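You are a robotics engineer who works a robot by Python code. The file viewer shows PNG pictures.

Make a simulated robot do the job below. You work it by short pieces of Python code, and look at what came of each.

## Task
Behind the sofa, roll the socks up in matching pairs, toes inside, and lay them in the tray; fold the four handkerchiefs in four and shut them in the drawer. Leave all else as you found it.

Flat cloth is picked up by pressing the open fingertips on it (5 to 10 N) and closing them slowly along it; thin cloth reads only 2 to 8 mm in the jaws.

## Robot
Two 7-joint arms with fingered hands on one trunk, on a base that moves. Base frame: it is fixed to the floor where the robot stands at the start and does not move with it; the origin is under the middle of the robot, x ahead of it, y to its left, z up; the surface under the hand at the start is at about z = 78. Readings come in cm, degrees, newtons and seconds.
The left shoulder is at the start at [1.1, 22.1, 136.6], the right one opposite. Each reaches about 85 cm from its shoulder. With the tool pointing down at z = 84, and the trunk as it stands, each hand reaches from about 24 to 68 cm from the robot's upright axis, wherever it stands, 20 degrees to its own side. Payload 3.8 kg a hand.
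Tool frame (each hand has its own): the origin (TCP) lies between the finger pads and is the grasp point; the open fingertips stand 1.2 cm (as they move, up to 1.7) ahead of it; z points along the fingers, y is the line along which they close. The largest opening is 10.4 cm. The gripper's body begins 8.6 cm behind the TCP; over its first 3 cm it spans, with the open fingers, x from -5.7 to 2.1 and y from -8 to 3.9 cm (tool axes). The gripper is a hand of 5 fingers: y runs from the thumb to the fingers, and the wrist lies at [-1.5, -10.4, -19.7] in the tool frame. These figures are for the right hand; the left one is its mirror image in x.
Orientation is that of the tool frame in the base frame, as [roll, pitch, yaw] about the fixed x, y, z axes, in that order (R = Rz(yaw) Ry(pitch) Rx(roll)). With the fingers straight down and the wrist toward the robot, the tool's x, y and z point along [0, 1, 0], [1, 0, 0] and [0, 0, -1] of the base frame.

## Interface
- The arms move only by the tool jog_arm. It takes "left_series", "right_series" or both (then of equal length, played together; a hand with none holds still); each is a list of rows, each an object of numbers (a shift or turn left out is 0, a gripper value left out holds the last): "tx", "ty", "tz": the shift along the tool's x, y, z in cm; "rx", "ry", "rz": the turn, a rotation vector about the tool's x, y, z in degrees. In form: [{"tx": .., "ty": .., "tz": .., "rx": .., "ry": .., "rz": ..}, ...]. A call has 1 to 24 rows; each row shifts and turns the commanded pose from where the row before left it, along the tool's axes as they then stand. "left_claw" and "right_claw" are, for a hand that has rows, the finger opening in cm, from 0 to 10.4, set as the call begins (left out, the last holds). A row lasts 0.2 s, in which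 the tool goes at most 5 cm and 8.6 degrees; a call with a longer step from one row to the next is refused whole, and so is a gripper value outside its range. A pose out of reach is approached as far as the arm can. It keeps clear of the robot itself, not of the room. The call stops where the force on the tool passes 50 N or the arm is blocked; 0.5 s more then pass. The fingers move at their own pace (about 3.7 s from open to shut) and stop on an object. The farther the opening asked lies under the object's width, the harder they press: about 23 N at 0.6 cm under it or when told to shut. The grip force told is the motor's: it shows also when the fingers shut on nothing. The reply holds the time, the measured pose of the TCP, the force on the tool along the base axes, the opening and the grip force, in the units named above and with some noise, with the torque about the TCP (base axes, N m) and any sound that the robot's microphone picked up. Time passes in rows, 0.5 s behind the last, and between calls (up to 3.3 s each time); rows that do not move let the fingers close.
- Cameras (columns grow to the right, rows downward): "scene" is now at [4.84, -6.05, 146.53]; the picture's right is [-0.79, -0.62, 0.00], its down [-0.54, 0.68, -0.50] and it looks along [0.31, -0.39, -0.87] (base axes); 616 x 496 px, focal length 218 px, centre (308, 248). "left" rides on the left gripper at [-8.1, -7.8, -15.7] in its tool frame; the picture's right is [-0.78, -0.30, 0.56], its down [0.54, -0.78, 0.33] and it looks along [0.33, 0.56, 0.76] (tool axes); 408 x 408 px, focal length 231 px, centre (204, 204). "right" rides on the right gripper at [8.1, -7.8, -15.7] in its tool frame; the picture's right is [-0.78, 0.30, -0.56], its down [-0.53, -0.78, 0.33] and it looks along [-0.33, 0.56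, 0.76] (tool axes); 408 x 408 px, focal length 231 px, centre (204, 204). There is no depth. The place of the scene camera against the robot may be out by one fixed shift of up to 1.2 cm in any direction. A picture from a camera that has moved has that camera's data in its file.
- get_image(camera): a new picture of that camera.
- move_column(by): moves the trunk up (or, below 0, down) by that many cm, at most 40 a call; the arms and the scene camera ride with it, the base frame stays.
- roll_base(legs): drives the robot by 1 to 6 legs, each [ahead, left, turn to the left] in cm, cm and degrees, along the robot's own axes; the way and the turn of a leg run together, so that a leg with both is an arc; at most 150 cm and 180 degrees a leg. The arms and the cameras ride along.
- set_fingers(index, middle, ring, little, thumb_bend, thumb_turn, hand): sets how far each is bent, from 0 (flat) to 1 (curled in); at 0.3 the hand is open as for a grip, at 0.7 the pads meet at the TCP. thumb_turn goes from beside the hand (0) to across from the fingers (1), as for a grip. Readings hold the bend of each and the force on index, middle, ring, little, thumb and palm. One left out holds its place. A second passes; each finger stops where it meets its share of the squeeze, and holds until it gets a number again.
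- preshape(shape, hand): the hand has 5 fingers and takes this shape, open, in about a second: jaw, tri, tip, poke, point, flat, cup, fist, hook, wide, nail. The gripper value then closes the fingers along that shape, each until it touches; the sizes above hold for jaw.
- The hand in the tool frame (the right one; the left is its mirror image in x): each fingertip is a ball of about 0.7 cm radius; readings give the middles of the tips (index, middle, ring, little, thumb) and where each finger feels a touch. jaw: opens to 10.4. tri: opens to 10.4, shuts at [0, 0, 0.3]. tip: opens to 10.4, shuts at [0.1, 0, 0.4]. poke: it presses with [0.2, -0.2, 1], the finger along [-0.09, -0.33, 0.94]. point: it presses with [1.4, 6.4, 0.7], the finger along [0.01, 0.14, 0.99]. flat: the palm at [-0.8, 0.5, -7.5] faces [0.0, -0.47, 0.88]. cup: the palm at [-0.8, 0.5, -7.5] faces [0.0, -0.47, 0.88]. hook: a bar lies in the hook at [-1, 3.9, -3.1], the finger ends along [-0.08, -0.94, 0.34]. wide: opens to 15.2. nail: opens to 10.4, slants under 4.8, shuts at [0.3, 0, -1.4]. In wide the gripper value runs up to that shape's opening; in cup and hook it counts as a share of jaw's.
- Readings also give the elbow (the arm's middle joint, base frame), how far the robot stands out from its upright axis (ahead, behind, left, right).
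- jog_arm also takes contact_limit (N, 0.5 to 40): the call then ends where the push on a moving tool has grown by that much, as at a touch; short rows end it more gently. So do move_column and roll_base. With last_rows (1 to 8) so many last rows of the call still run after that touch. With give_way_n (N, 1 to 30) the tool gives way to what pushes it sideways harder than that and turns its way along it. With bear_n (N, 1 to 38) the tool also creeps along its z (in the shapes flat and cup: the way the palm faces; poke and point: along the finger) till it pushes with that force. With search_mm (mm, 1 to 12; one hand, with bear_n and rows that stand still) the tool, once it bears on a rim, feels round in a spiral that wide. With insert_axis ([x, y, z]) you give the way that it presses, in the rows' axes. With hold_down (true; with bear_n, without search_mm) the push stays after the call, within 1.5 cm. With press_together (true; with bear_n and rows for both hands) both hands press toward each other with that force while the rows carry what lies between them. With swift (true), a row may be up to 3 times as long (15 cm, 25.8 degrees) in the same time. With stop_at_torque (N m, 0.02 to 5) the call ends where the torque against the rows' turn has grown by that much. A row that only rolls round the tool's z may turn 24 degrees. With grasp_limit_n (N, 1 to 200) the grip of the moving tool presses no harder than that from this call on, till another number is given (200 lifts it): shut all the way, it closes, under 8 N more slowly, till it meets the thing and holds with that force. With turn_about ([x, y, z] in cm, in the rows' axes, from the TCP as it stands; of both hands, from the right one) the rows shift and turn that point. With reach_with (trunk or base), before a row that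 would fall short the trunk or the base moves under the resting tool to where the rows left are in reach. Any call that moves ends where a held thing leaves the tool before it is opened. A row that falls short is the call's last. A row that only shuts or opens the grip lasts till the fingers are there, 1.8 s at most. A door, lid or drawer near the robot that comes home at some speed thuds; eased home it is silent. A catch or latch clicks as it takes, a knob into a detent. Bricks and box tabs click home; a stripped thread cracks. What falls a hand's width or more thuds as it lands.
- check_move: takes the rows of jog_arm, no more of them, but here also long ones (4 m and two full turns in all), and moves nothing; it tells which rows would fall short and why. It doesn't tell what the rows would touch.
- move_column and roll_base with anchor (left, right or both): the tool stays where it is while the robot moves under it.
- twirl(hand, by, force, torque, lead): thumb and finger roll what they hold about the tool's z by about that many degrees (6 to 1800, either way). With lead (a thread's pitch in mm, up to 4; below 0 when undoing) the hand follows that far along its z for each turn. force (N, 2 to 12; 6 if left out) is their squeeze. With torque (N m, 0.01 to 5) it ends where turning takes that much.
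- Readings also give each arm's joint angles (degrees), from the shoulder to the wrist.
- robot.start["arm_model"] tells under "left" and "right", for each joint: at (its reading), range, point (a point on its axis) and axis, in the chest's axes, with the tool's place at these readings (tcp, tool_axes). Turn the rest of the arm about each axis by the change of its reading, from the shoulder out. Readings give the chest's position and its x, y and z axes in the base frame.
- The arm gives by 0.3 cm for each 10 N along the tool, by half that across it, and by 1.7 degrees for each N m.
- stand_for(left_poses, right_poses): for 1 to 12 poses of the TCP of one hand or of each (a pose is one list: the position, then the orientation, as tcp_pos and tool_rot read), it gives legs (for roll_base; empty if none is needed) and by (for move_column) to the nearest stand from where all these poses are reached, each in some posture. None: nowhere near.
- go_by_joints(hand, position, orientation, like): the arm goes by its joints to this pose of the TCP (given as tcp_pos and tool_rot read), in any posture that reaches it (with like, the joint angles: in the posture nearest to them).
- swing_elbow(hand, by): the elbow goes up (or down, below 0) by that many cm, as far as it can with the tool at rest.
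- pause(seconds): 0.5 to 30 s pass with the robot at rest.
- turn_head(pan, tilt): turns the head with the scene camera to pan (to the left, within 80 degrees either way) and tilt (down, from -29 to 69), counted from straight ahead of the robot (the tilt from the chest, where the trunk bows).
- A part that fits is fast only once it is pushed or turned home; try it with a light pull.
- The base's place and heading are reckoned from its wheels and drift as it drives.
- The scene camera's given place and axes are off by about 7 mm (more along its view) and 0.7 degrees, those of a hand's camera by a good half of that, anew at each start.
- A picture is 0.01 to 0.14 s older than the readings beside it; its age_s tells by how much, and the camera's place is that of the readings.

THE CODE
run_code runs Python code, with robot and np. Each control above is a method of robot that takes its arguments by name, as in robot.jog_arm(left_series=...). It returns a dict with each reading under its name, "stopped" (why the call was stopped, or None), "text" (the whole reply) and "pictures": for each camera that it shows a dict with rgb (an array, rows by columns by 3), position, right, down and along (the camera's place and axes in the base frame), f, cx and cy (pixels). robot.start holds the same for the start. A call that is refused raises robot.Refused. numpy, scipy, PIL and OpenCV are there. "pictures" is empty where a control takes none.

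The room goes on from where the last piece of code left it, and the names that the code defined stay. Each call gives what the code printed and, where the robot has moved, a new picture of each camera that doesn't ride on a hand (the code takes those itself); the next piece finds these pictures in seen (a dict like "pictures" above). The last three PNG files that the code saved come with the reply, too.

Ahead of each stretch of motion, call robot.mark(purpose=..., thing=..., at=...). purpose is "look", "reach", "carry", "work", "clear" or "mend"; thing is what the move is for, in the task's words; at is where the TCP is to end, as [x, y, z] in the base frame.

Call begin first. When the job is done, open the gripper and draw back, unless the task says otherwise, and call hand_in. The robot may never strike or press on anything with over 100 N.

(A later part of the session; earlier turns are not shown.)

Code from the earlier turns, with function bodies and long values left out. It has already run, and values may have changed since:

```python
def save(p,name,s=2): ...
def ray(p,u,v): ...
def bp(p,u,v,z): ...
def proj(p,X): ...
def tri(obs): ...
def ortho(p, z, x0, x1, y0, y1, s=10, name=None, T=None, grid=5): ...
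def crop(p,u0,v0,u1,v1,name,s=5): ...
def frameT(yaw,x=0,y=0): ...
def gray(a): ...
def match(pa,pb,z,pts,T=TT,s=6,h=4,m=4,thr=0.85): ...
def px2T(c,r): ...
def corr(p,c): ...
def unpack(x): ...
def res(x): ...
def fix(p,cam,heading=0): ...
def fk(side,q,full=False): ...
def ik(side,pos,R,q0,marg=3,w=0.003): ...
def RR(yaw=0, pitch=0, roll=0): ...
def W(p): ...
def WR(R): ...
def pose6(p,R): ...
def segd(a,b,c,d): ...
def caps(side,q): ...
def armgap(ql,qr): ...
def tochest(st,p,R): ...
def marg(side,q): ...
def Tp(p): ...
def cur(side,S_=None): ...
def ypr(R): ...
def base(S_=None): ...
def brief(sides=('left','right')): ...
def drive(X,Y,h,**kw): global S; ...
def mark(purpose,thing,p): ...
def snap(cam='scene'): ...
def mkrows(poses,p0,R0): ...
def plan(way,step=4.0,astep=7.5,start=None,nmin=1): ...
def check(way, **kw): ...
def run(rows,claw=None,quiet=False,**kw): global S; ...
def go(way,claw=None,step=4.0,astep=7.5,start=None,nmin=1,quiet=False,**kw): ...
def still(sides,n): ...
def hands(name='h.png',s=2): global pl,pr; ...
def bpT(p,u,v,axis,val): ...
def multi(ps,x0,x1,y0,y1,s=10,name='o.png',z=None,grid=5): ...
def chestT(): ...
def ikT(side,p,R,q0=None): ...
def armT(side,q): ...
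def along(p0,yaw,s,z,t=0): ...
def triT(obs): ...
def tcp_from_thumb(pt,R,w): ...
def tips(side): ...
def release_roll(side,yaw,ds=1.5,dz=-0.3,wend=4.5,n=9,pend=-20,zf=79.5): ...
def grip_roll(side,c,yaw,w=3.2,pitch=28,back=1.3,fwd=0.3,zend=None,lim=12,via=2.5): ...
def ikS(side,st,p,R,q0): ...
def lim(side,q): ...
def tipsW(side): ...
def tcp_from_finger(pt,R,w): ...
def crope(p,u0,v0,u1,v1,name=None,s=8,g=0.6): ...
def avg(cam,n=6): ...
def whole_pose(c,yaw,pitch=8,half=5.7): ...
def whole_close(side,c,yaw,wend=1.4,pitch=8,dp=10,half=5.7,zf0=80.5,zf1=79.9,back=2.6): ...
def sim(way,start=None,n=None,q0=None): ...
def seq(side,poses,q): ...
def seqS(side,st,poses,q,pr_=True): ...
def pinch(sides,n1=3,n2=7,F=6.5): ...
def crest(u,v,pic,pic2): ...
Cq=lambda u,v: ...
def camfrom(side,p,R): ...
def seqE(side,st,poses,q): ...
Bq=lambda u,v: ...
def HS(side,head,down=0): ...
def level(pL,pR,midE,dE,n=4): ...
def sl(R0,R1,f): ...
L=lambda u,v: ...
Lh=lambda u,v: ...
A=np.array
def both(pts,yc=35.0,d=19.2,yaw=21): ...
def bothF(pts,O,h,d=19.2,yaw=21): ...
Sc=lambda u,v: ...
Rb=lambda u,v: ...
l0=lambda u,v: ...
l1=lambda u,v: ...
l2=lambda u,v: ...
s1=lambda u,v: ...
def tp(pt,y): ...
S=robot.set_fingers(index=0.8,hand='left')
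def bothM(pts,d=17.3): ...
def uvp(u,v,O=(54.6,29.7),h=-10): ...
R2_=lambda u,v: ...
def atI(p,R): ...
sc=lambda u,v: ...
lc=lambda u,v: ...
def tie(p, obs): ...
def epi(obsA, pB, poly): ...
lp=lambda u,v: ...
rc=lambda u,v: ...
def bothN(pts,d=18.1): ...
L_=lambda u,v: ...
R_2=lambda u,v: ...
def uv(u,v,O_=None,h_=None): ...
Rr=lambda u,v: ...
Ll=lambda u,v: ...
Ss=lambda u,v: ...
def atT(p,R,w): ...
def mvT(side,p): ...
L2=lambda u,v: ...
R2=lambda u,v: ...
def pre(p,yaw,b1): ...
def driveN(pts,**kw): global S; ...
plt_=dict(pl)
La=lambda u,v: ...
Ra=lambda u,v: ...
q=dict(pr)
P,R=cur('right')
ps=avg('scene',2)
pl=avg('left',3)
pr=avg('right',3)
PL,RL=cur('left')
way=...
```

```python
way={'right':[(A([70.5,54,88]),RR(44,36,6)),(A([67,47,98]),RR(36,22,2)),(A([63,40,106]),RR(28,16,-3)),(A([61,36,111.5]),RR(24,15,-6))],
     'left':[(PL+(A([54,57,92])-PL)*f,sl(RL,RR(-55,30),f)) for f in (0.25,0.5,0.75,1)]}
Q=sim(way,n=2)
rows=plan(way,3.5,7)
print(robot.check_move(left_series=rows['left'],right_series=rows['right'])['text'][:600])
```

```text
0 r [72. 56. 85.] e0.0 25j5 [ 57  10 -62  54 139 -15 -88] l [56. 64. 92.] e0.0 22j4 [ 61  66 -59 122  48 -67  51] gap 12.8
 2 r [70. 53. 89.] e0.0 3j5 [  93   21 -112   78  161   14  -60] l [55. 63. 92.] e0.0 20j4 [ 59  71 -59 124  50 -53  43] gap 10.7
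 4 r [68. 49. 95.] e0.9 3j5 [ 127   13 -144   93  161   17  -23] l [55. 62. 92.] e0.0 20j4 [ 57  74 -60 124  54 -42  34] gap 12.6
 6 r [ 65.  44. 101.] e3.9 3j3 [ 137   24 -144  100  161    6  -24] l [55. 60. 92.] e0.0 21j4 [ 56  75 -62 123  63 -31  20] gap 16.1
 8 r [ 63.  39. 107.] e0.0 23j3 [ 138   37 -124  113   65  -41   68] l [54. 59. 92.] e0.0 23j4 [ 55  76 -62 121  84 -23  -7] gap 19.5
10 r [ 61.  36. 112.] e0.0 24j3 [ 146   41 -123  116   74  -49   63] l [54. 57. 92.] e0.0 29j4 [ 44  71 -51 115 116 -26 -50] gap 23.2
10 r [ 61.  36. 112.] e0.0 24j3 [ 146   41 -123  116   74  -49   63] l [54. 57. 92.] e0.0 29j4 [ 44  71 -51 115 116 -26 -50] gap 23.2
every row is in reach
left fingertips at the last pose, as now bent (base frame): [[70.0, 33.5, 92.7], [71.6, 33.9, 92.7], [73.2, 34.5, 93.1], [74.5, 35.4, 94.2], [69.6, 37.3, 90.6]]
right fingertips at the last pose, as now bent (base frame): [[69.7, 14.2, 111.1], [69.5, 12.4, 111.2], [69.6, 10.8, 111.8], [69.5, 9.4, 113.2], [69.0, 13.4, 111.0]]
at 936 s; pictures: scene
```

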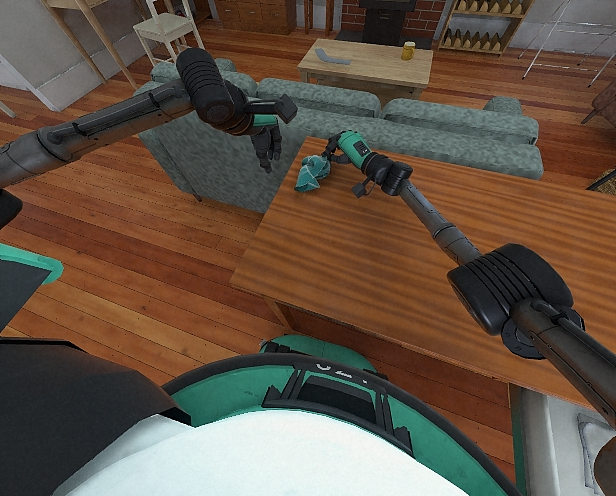

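```python
mark('work','teal handkerchief (spread by two corners)',(61,36,111.5))
go(way,step=2.8,astep=6)
print(S['right_fingertips'])
ps=snap('scene');hands()
u,v=proj(ps,W(A([61,36,96]))).astype(int);crop(ps,u-60,v-90,u+70,v+70,'s.png',7)
```

```text
t 939.8 stopped: None base [ 6.5 39.8  3.6] chest [  7.3  40.2 116.6] bow 7.3
  right [ 60.9   36.07 111.53] ypr [24.  15.1 -6.3] F [ 0.1 -0.1 -0.1] w 0.0 g 12.7 ff [0.1, 0.1, 0.0, 0.1, 0.0, 0.0] q [66, 24, -33, 116, 33, -100, 27]
  left [54.01 57.05 92.03] ypr [-54.9  30.1   0. ] F [-0.4 -0.7 -0.2] w 2.61 g 0.1 ff [0.1, 0.0, 0.1, 0.0, 0.0, 0.0] q [48, 72, -56, 115, 118, -25, -52]
  ! left joints allow a turn about the tool's z of: [160.0, 0.0]
  ! right joints allow a turn about the tool's z of: [140.0, -190.0]
[[0.79, 0.12, 0.36], [-0.94, -0.02, 0.33], [-2.69, -0.04, 0.0], [-4.26, 0.26, -1.26], [0.01, -0.63, 0.4]]
at 942 s; pictures: scene, h.png, s.png
```

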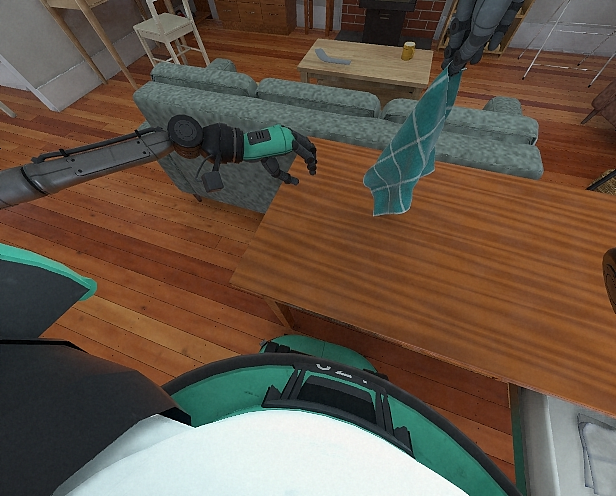

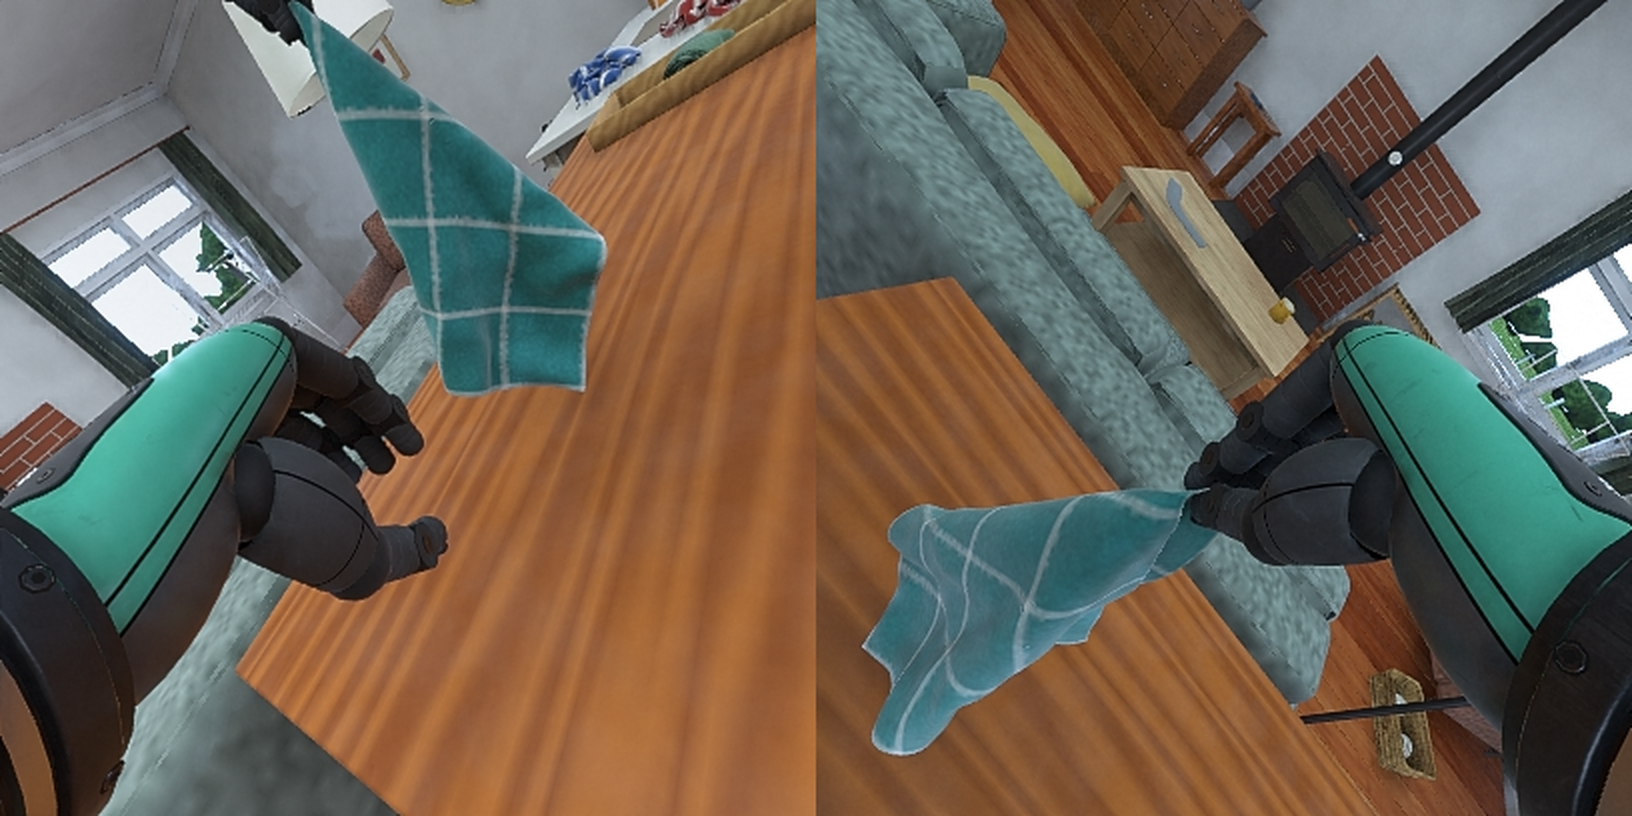

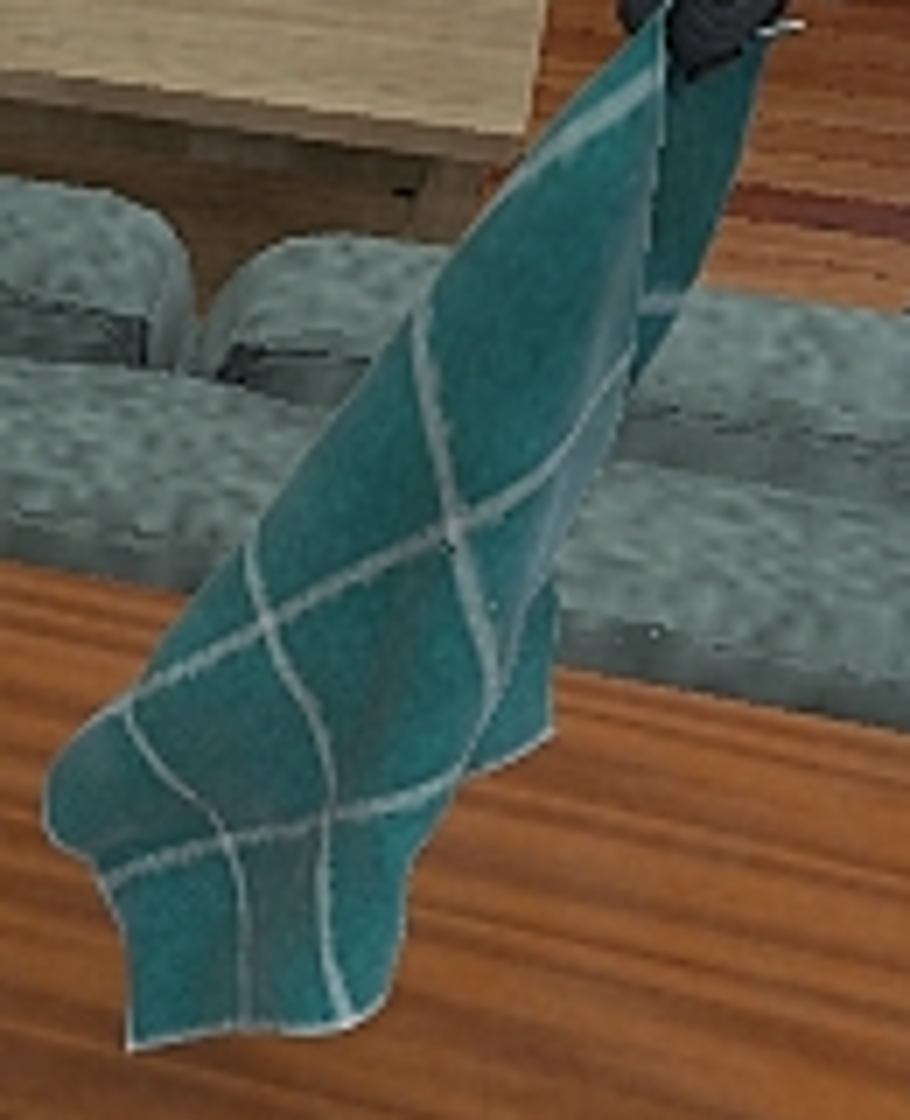

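```python
Sc=lambda a,b:(ps,u-60+a/7,v-90+b/7);L2=lambda a,b:(pl,a/2,b/2);R2=lambda a,b:(pr,a/2-408,b/2)
for n,o in dict(c=[Sc(552,735),R2(1088,642)],l2=[Sc(632,345),R2(1145,580)],l1=[Sc(660,78),R2(1178,520)],near=[Sc(345,1028),R2(888,752),L2(603,240)],bot=[Sc(130,1050),R2(864,646),L2(585,390)],far=[Sc(50,830),R2(890,535),L2(450,393)],x=[Sc(455,530),R2(1030,608),L2(428,118)],h2=[Sc(685,300),R2(1105,605)]).items(): print(n,*triT(o))
pr=avg('right',2)
q=dict(pr);q['rgb']=255*(np.clip(pr['rgb'],0,255)/255)**0.8
crop(q,15,230,215,390,'r.png',7)
```

```text
c [63.65 30.41 91.5 ] 0.9
l2 [ 60.88  34.25 104.56] 1.5
l1 [ 59.7   36.49 110.2 ] 1.2
near [52.8  34.41 88.82] 3.3
bot [56.88 39.64 80.51] 3.5
far [60.86 44.95 86.94] 9.5
x [ 57.1   36.82 101.83] 2.3
h2 [ 56.56  35.26 107.7 ] 4.5
at 944 s; pictures: r.png
```

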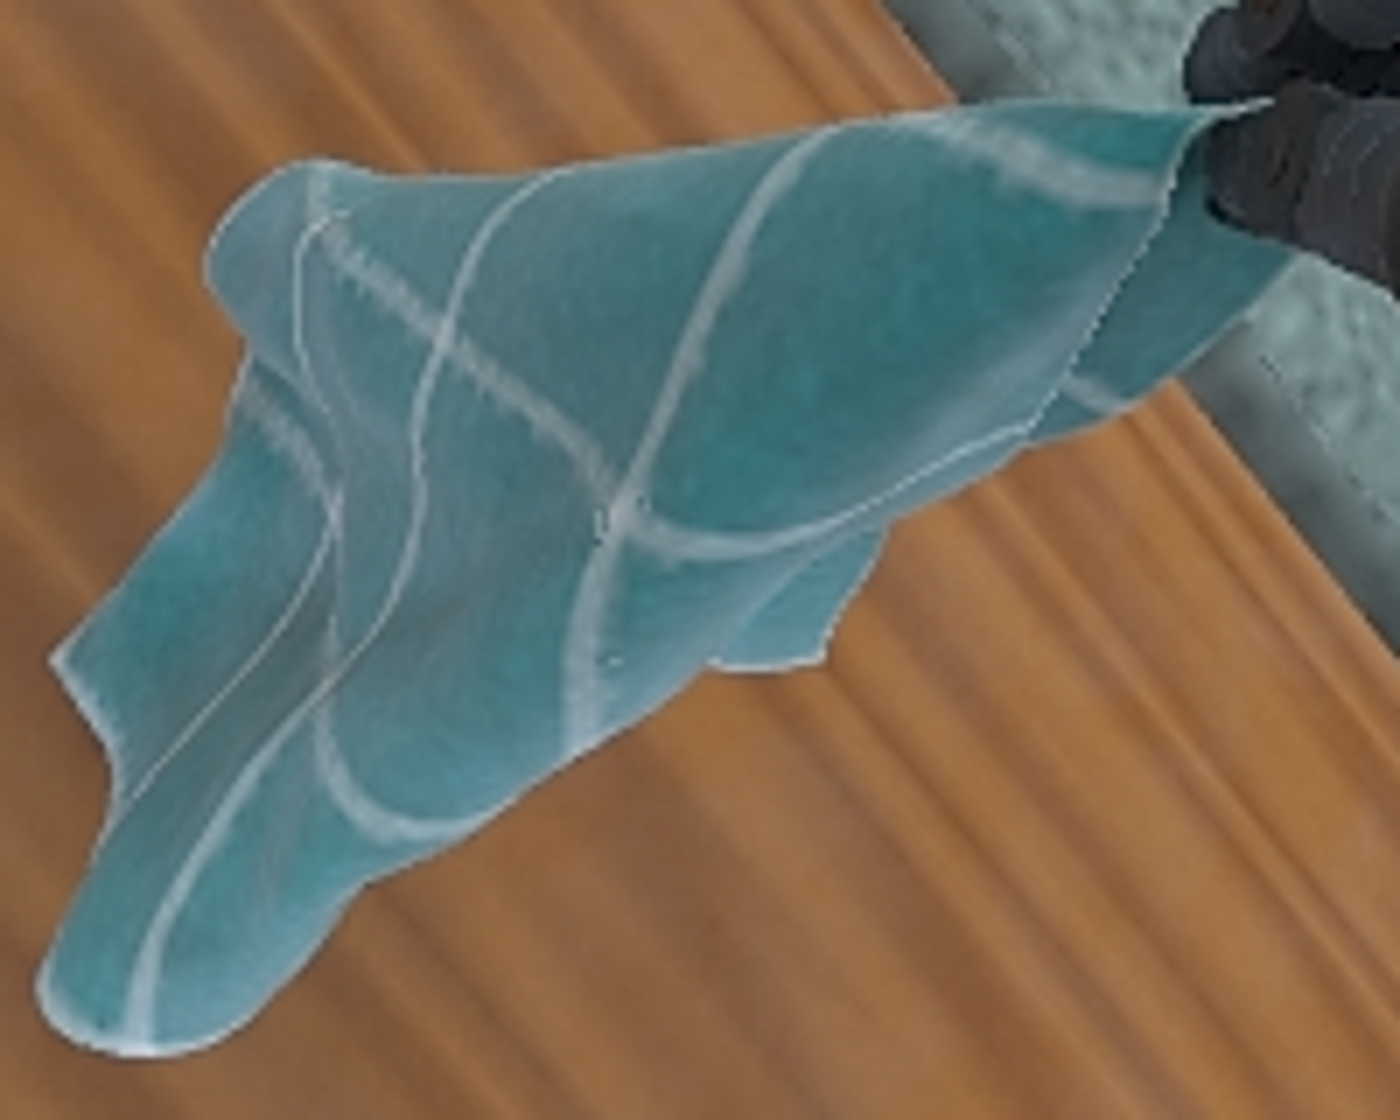

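```python
PL,RL=cur('left')
for yaw,pit in [(125,0),(135,-10)]:
    way={'right':[(A([58,36,111.5]),RR(60,10,-5)),(A([55.5,36,111.5]),RR(95,5,-3)),(A([54,36,111.5]),RR(yaw,pit,0))]}
    Q=sim(way,n=3)
    rows=plan(way,3.5,7.5);print(len(rows['right']),robot.check_move(right_series=rows['right'])['text'][:200])
```

```text
0 r [ 60.  36. 112.] e0.0 18j6 [ 65  25 -31 116  40 -97  21] gap 23.1
 3 r [ 59.  36. 112.] e0.0 20j6 [ 64  26 -24 112  59 -95   1] gap 22.8
 6 r [ 57.  36. 112.] e0.0 15j6 [  66   24  -22  103   74 -100  -18] gap 22.3
 9 r [ 55.  36. 112.] e0.0 7j6 [  70   20  -23   93   85 -108  -35] gap 21.7
12 r [ 54.  36. 112.] e0.0 3j6 [  80   22  -36   82  100 -112  -52] gap 21.1
13 r [ 54.  36. 112.] e0.0 3j6 [  86   24  -44   79  107 -112  -58] gap 20.9
14 every row is in reach
right fingertips at the last pose, as now bent (base frame): [[62.1, 15.7, 111.1], [63.9, 16.0, 111.1], [65.6, 16.4, 111.5], [67.0, 17.0, 112.7], [63.1, 15.1, 111.1]]
 0 r [ 60.  36. 112.] e0.0 17j6 [ 65  25 -31 116  40 -98  21] gap 23.1
 3 r [ 59.  36. 112.] e0.0 20j6 [ 64  26 -24 112  58 -95   2] gap 22.8
 6 r [ 57.  36. 112.] e0.0 16j6 [ 66  24 -22 104  73 -99 -17] gap 22.3
 9 r [ 56.  36. 112.] e0.0 7j6 [  70   21  -23   94   85 -108  -34] gap 21.8
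12 r [ 55.  36. 112.] e0.0 3j6 [  80   22  -36   85   96 -112  -49] gap 21.0
15 r [ 54.  36. 112.] e0.0 3j6 [  96   25  -58   78  110 -112  -67] gap 20.4
15 r [ 54.  36. 112.] e0.0 3j6 [  96   25  -58   78  110 -112  -67] gap 20.4
16 every row is in reach
right fingertips at the last pose, as now bent (base frame): [[62.2, 15.5, 111.1], [63.9, 16.1, 111.1], [65.4, 16.9, 111.5], [66.6, 17.9, 112.7], [63.2, 15.1, 111.2]]
at 944 s; pictures: scene
```

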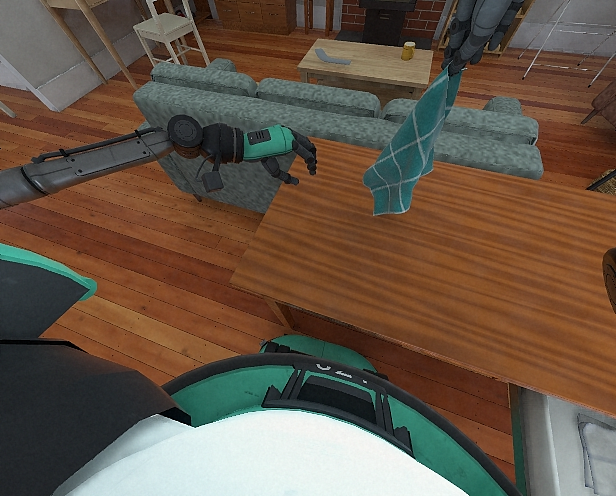

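```python
Rh=HS('left',-68,15)
way={'right':[(A([58,35.5,111.5]),RR(60,10,-5)),(A([55.5,35,111.3]),RR(97,5,-3)),(A([54,34,111]),RR(133,0,0))],
     'left':[(PL+(A([54,55,92])-PL)*f,sl(RL,Rh,f)) for f in (0.33,0.66,1)]}
Q=sim(way,n=4)
go(way,claw={'left':2.9},step=3,astep=7)
print(S['right_fingertips'])
ps=snap('scene');hands()
u,v=proj(ps,W(A([54,34,96]))).astype(int);crop(ps,u-70,v-90,u+60,v+70,'s.png',7)
```

```text
0 r [ 60.  36. 112.] e0.0 18j6 [ 65  25 -30 116  40 -97  21] l [54. 57. 92.] e0.0 29j4 [ 46  73 -55 115 122 -22 -50] gap 23.4
 4 r [ 58.  35. 111.] e0.0 19j6 [ 64  26 -22 109  65 -96  -6] l [54. 56. 92.] e0.0 28j5 [ 38  73 -52 116 136 -14 -45] gap 23.9
 8 r [ 56.  35. 111.] e0.0 9j6 [  68   23  -22   97   83 -106  -31] l [54. 56. 92.] e0.0 16j5 [ 26  71 -44 118 148  -5 -39] gap 23.9
12 r [ 55.  34. 111.] e0.0 3j6 [  80   25  -36   83  102 -112  -54] l [54. 55. 92.] e0.0 7j5 [ 15  67 -36 121 157   5 -31] gap 23.6
14 r [ 54.  34. 111.] e0.0 3j6 [  91   28  -54   77  115 -112  -68] l [54. 55. 92.] e0.0 3j5 [ 10  65 -34 123 161  11 -26] gap 23.4
t 947.7 stopped: None base [ 6.5 39.8  3.6] chest [  7.3  40.2 116.6] bow 7.2
  right [ 54.01  33.99 111.07] ypr [1.332e+02 5.000e-01 1.000e-01] F [ 0.4 -0.1  0. ] w 0.0 g 12.8 ff [0.0, 0.0, 0.1, 0.0, 0.0, 0.0] q [90, 28, -53, 76, 115, -112, -68]
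  left [53.98 55.04 91.94] ypr [ 22.1  -0.2 -75.1] F [-0.8 -1.4  0. ] w 2.68 g 0.1 ff [0.0, 0.1, 0.1, 0.0, 0.0, 0.1] q [17, 68, -42, 124, 147, 13, -9]
  ! left joints allow a turn about the tool's z of: [190.0, -10.0]
  ! right joints allow a turn about the tool's z of: [260.0, -70.0]
[[0.85, 0.02, 0.3], [-0.97, 0.15, 0.46], [-2.69, -0.04, 0.0], [-4.26, 0.26, -1.26], [-0.3, -0.14, 0.3]]
at 948 s; pictures: scene, h.png, s.png
```

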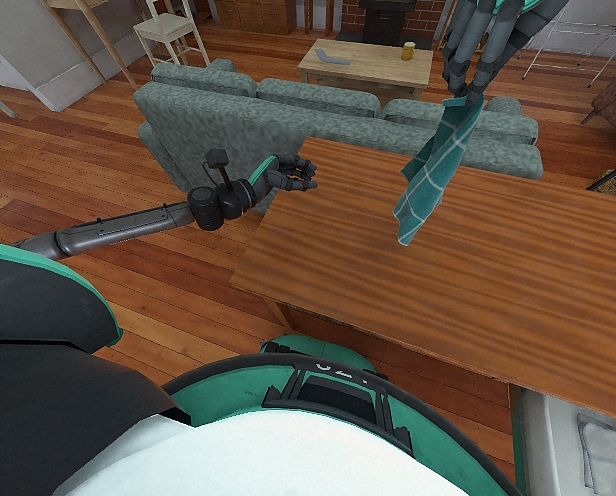

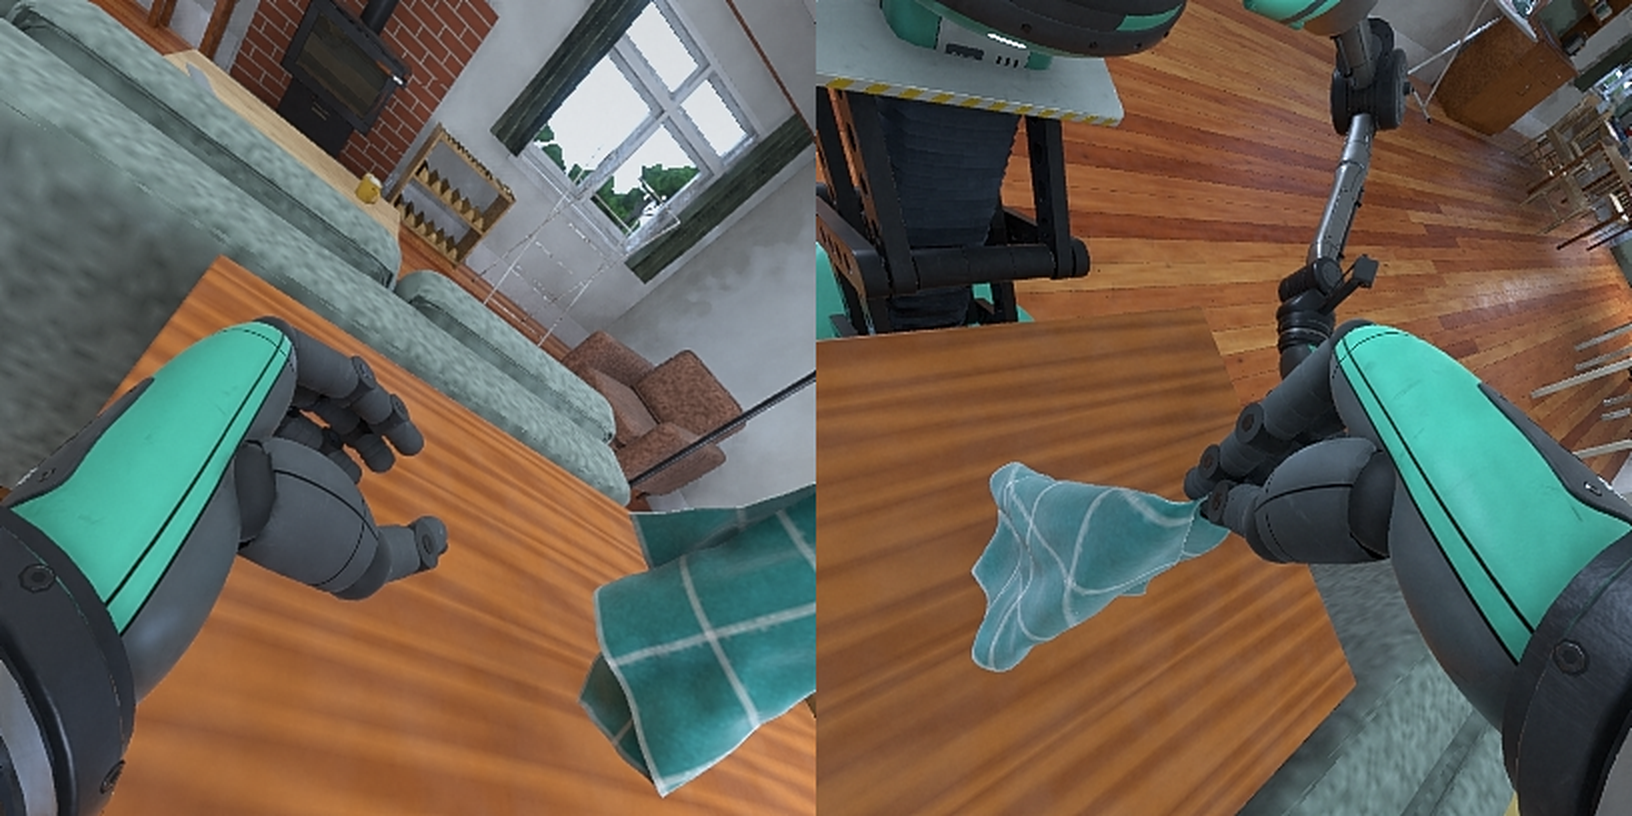

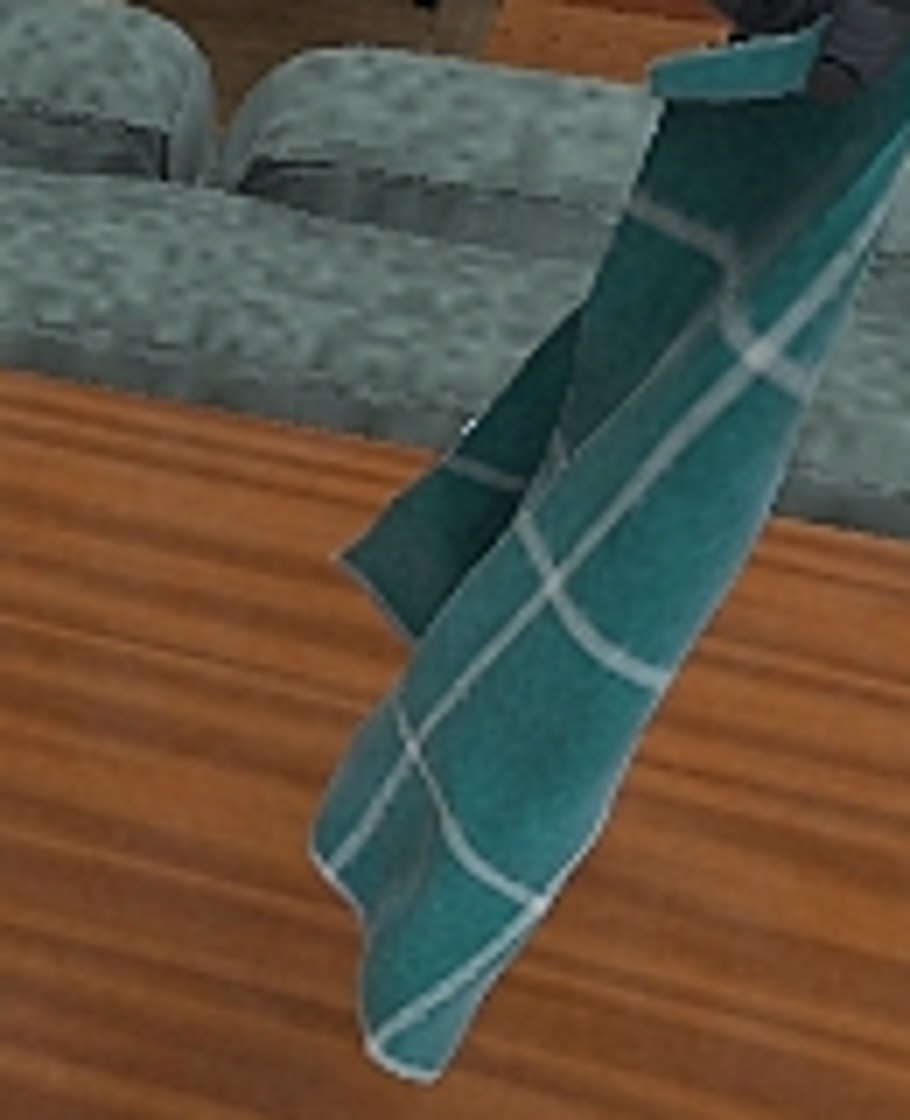

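```python
Sc=lambda a,b:(ps,u-70+a/7,v-90+b/7);L2=lambda a,b:(pl,a/2,b/2);R2=lambda a,b:(pr,a/2-408,b/2)
for n,o in dict(c=[Sc(335,558),R2(1144,594),L2(634,513)],c_lr=[R2(1144,594),L2(634,513)],c_sl=[Sc(335,558),L2(634,513)],l3=[Sc(452,460),L2(742,511)],low=[Sc(400,622),L2(648,562)],pleat=[Sc(315,850),L2(597,595)],bot=[L2(581,700),R2(972,572)],near=[Sc(375,1050),L2(663,795),R2(1005,465)]).items(): print(n,*triT(o))
crop(pl,280,230,408,408,'l.png',6);crop(pr,120,235,220,320,'r.png',10)
```

```text
c [59.16 37.81 93.14] 2.7
c_lr [59.19 37.77 93.2 ] 2.3
c_sl [59.32 37.86 93.14] 1.5
l3 [57.38 36.28 98.3 ] 0.0
low [57.74 35.49 92.06] 2.0
pleat [55.73 35.46 86.61] 12.4
bot [53.11 29.58 80.43] 3.2
near [46.36 33.01 86.69] 5.4
at 948 s; pictures: l.png, r.png
```

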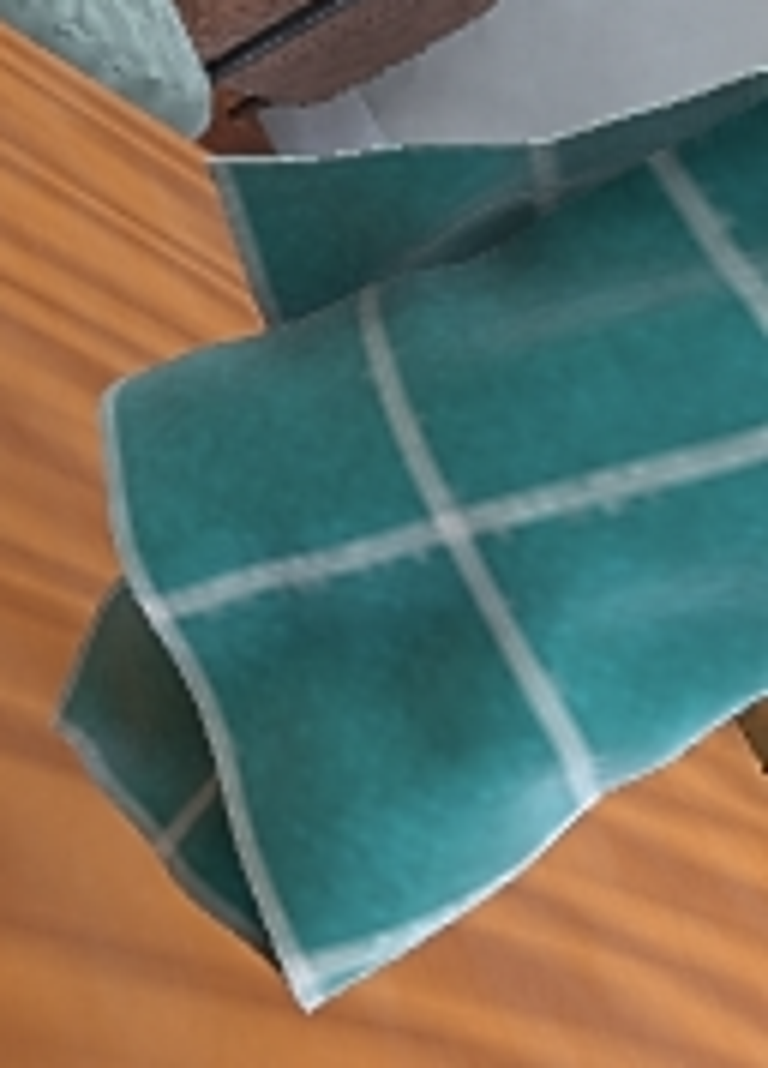

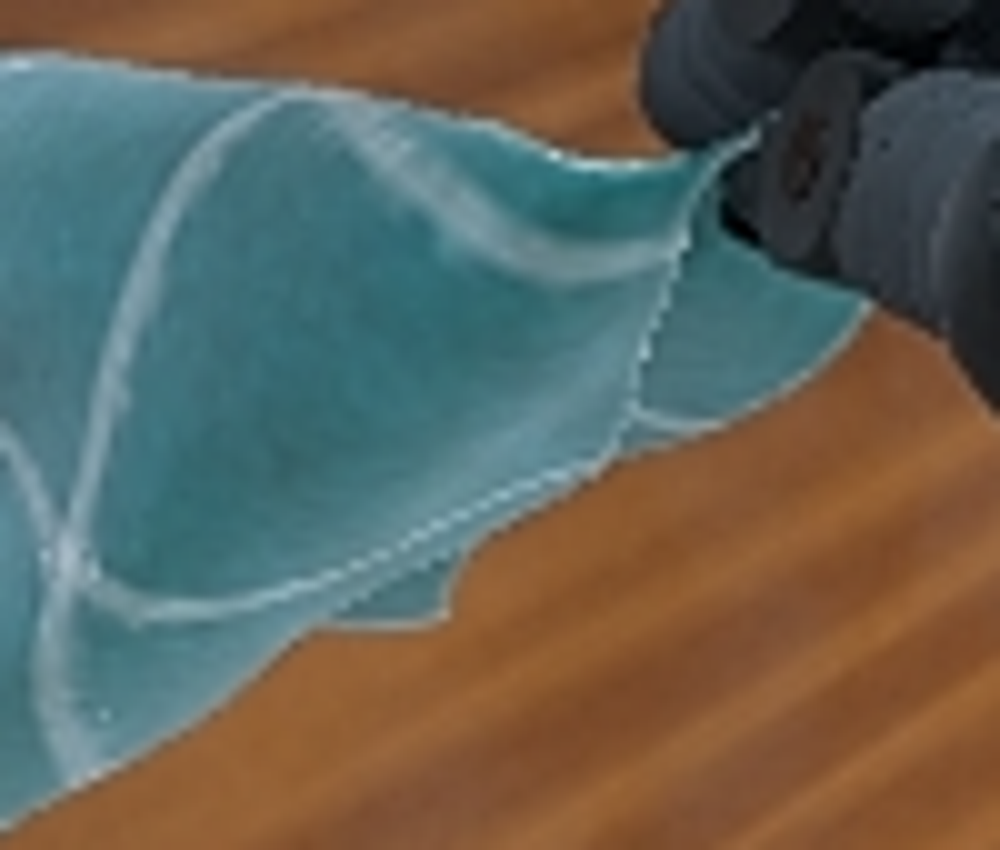

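```python
Lc=lambda a,b:(pl,280+a/6,230+b/6)
for n,o in dict(p1=[Sc(398,708),Lc(368,290)],p2=[Sc(520,510),Lc(660,155)],x=[Sc(412,748),Lc(452,527)],h=[Sc(332,872),Lc(160,610)]).items(): print(n,*triT(o))
G2=A([57.75,35.95,94.1]);Rh=HS('left',-118,0);z_=Rh[:,2]
PL,RL=cur('left')
way={'left':[(A([58,50,93.5]),HS('left',-92,7)),(G2-6.5*z_,Rh)]}
w2={'left':[(G2-0.35*z_,Rh)]}
Q=sim({'left':way['left']+w2['left']},n=2)
rows=plan({'left':way['left']+w2['left']});print(robot.check_move(left_series=rows['left'])['text'][:100])
```

```text
p1 [55.87 35.28 92.94] 11.9
p2 [56.63 34.62 98.92] 8.1
x [52.55 34.78 93.04] 1.6
h [52.85 34.98 86.87] 1.6
 0 l [55. 54. 92.] e0.0 17j5 [ 23  65 -44 117 147   3  -8] gap 22.4
 2 l [57. 51. 93.] e0.0 17j5 [ 33  56 -48 103 147 -17  -8] gap 20.1
 4 l [59. 47. 94.] e0.0 18j5 [ 44  44 -52  87 146 -36  -7] gap 17.9
 6 l [61. 43. 94.] e0.0 17j5 [ 53  29 -55  66 147 -55  -9] gap 15.8
 8 l [58. 36. 94.] e0.0 19j5 [ 52  25 -58  72 145 -49  -7] gap 13.2
 8 l [58. 36. 94.] e0.0 19j5 [ 52  25 -58  72 145 -49  -7] gap 13.2
every row is in reach
left fingertips at the last pose, as now bent (base frame): [[67.8, 12.8, 94.6
at 948 s; pictures: scene
```

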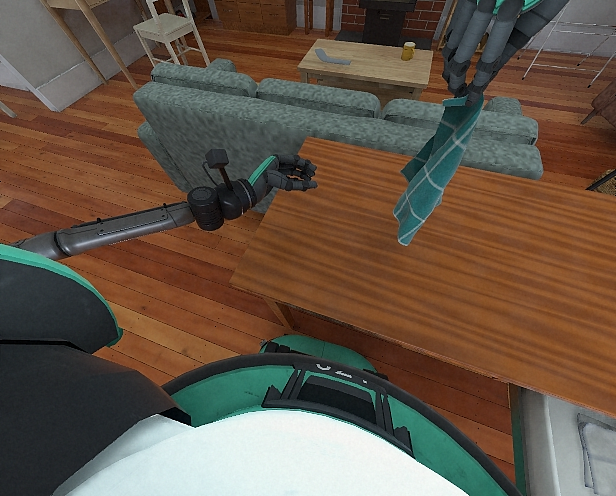

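```python
mark('reach','teal handkerchief (second corner)',G2)
go(way,step=3.5)
print(S['right_fingertips'])
ps=snap('scene');pl=snap('left');pr=snap('right')
crop(pl,130,130,408,408,'l.png',4);crop(ps,350,100,490,260,'s.png',7);crop(pr,70,200,260,350,'r.png',6)
```

```text
t 951.0 stopped: None base [ 6.5 39.8  3.6] chest [  7.3  40.2 116.5] bow 7.3
  left [60.73 41.68 94.01] ypr [-28.1   0.2 -89.8] F [-1.  -2.   0.8] w 2.68 g 0.0 ff [0.0, 0.0, 0.1, 0.1, 0.0, 0.1] q [52, 24, -50, 62, 140, -60, -7]
  ! left joints allow a turn about the tool's z of: [40.0, -100.0]
[[0.85, 0.02, 0.3], [-0.97, 0.15, 0.46], [-2.69, -0.04, 0.0], [-4.26, 0.26, -1.26], [-0.3, -0.14, 0.3]]
at 951 s; pictures: scene, l.png, s.png, r.png
```

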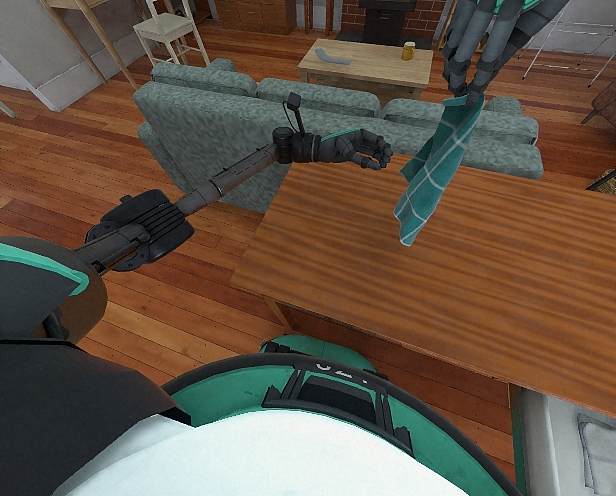

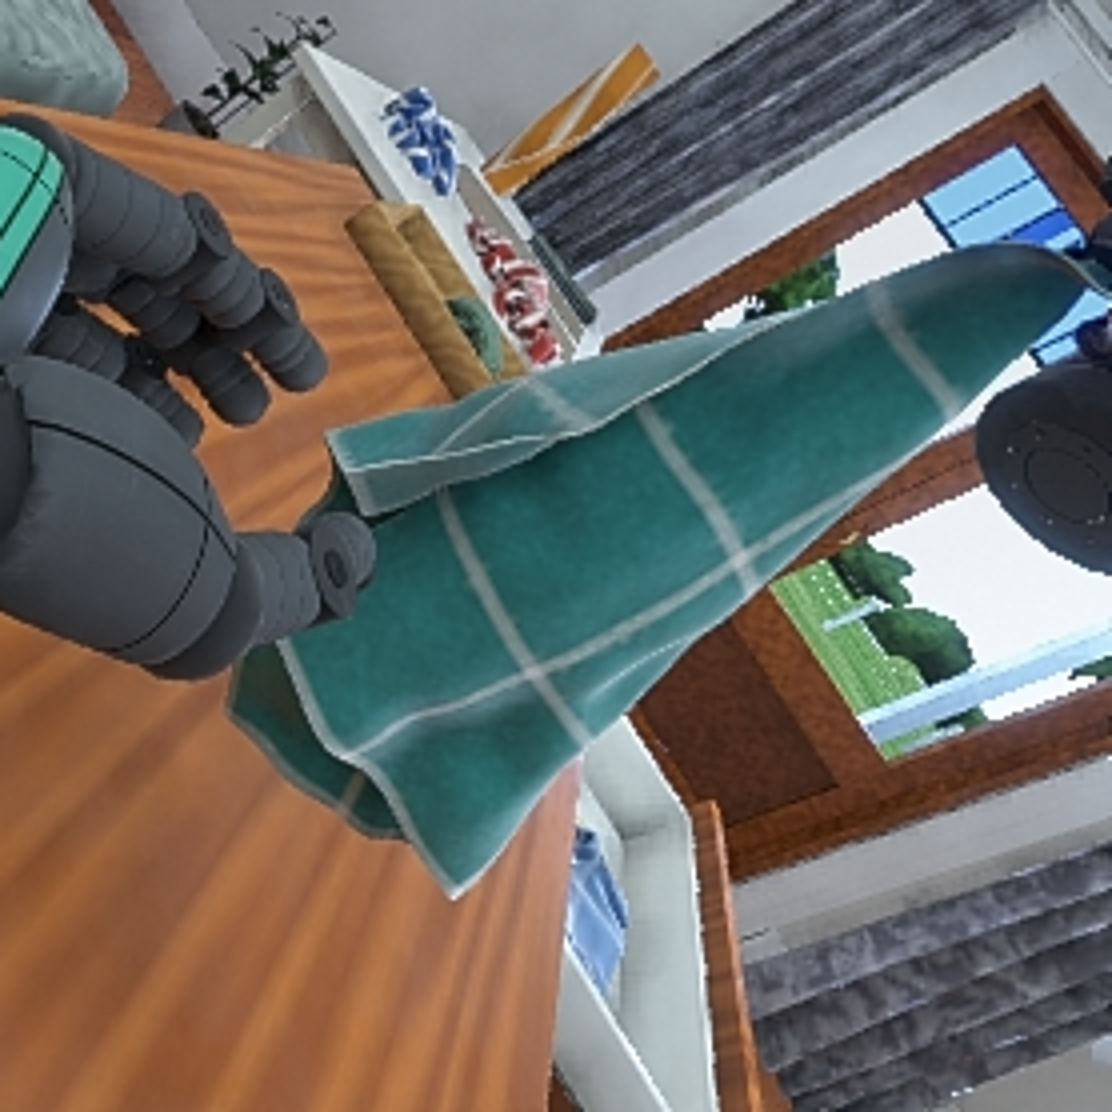

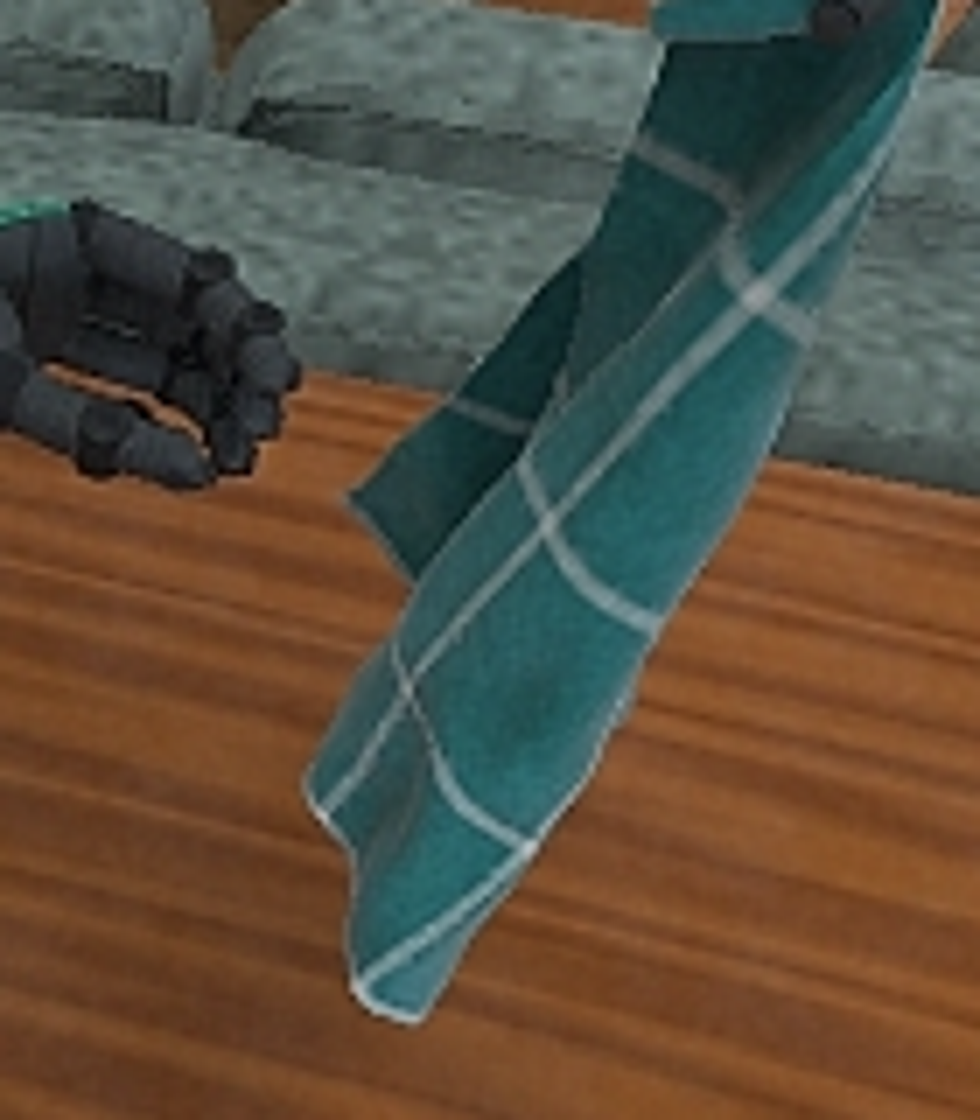

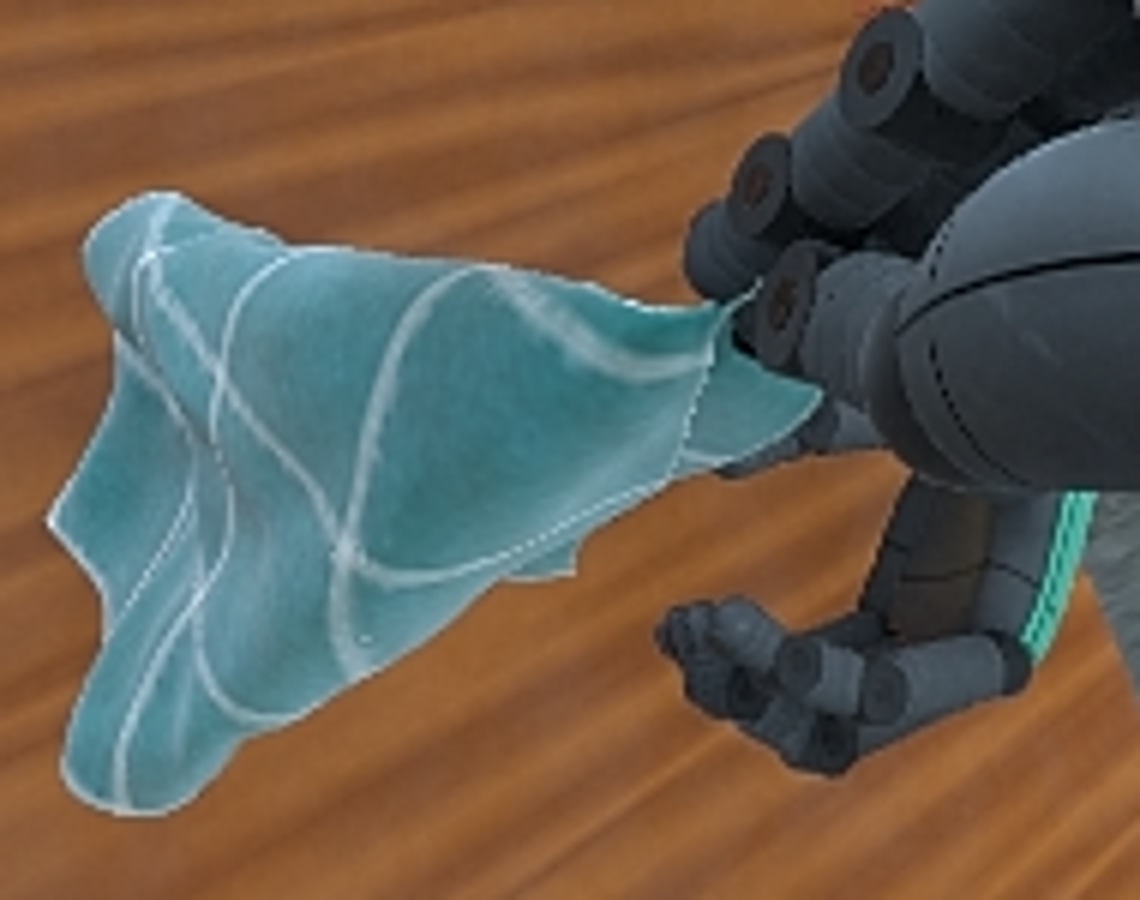

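```python
for n,X in dict(C2=(59.2,37.8,93.15),l3=(57.38,36.28,98.3),low=(57.74,35.49,92.06),G2=G2).items(): print(n,((proj(pl,W(A(X)))-130)*4).round())
Lq=lambda a,b:(pl,130+a/4,130+b/4);Sq=lambda a,b:(ps,350+a/7,100+b/7);Rq=lambda a,b:(pr,70+a/6,200+b/6)
for a in [(328,432),(345,470),(365,515)]: print(a,triT([Lq(*a),Sq(345,497)]),triT([Lq(*a),Rq(575,573)]))
crop(pl,195,195,325,295,'l.png',10)
```

```text
C2 [355. 488.]
l3 [583. 437.]
low [376. 530.]
G2 [434. 500.]
(328, 432) (array([60.44, 37.33, 92.72]), np.float64(4.2)) (array([59.8 , 37.92, 93.22]), np.float64(8.7))
(345, 470) (array([59.62, 37.52, 92.96]), np.float64(1.0)) (array([59.29, 37.94, 93.16]), np.float64(4.0))
(365, 515) (array([58.69, 37.77, 93.25]), np.float64(2.8)) (array([58.71, 38.  , 93.11]), np.float64(1.6))
at 951 s; pictures: l.png
```

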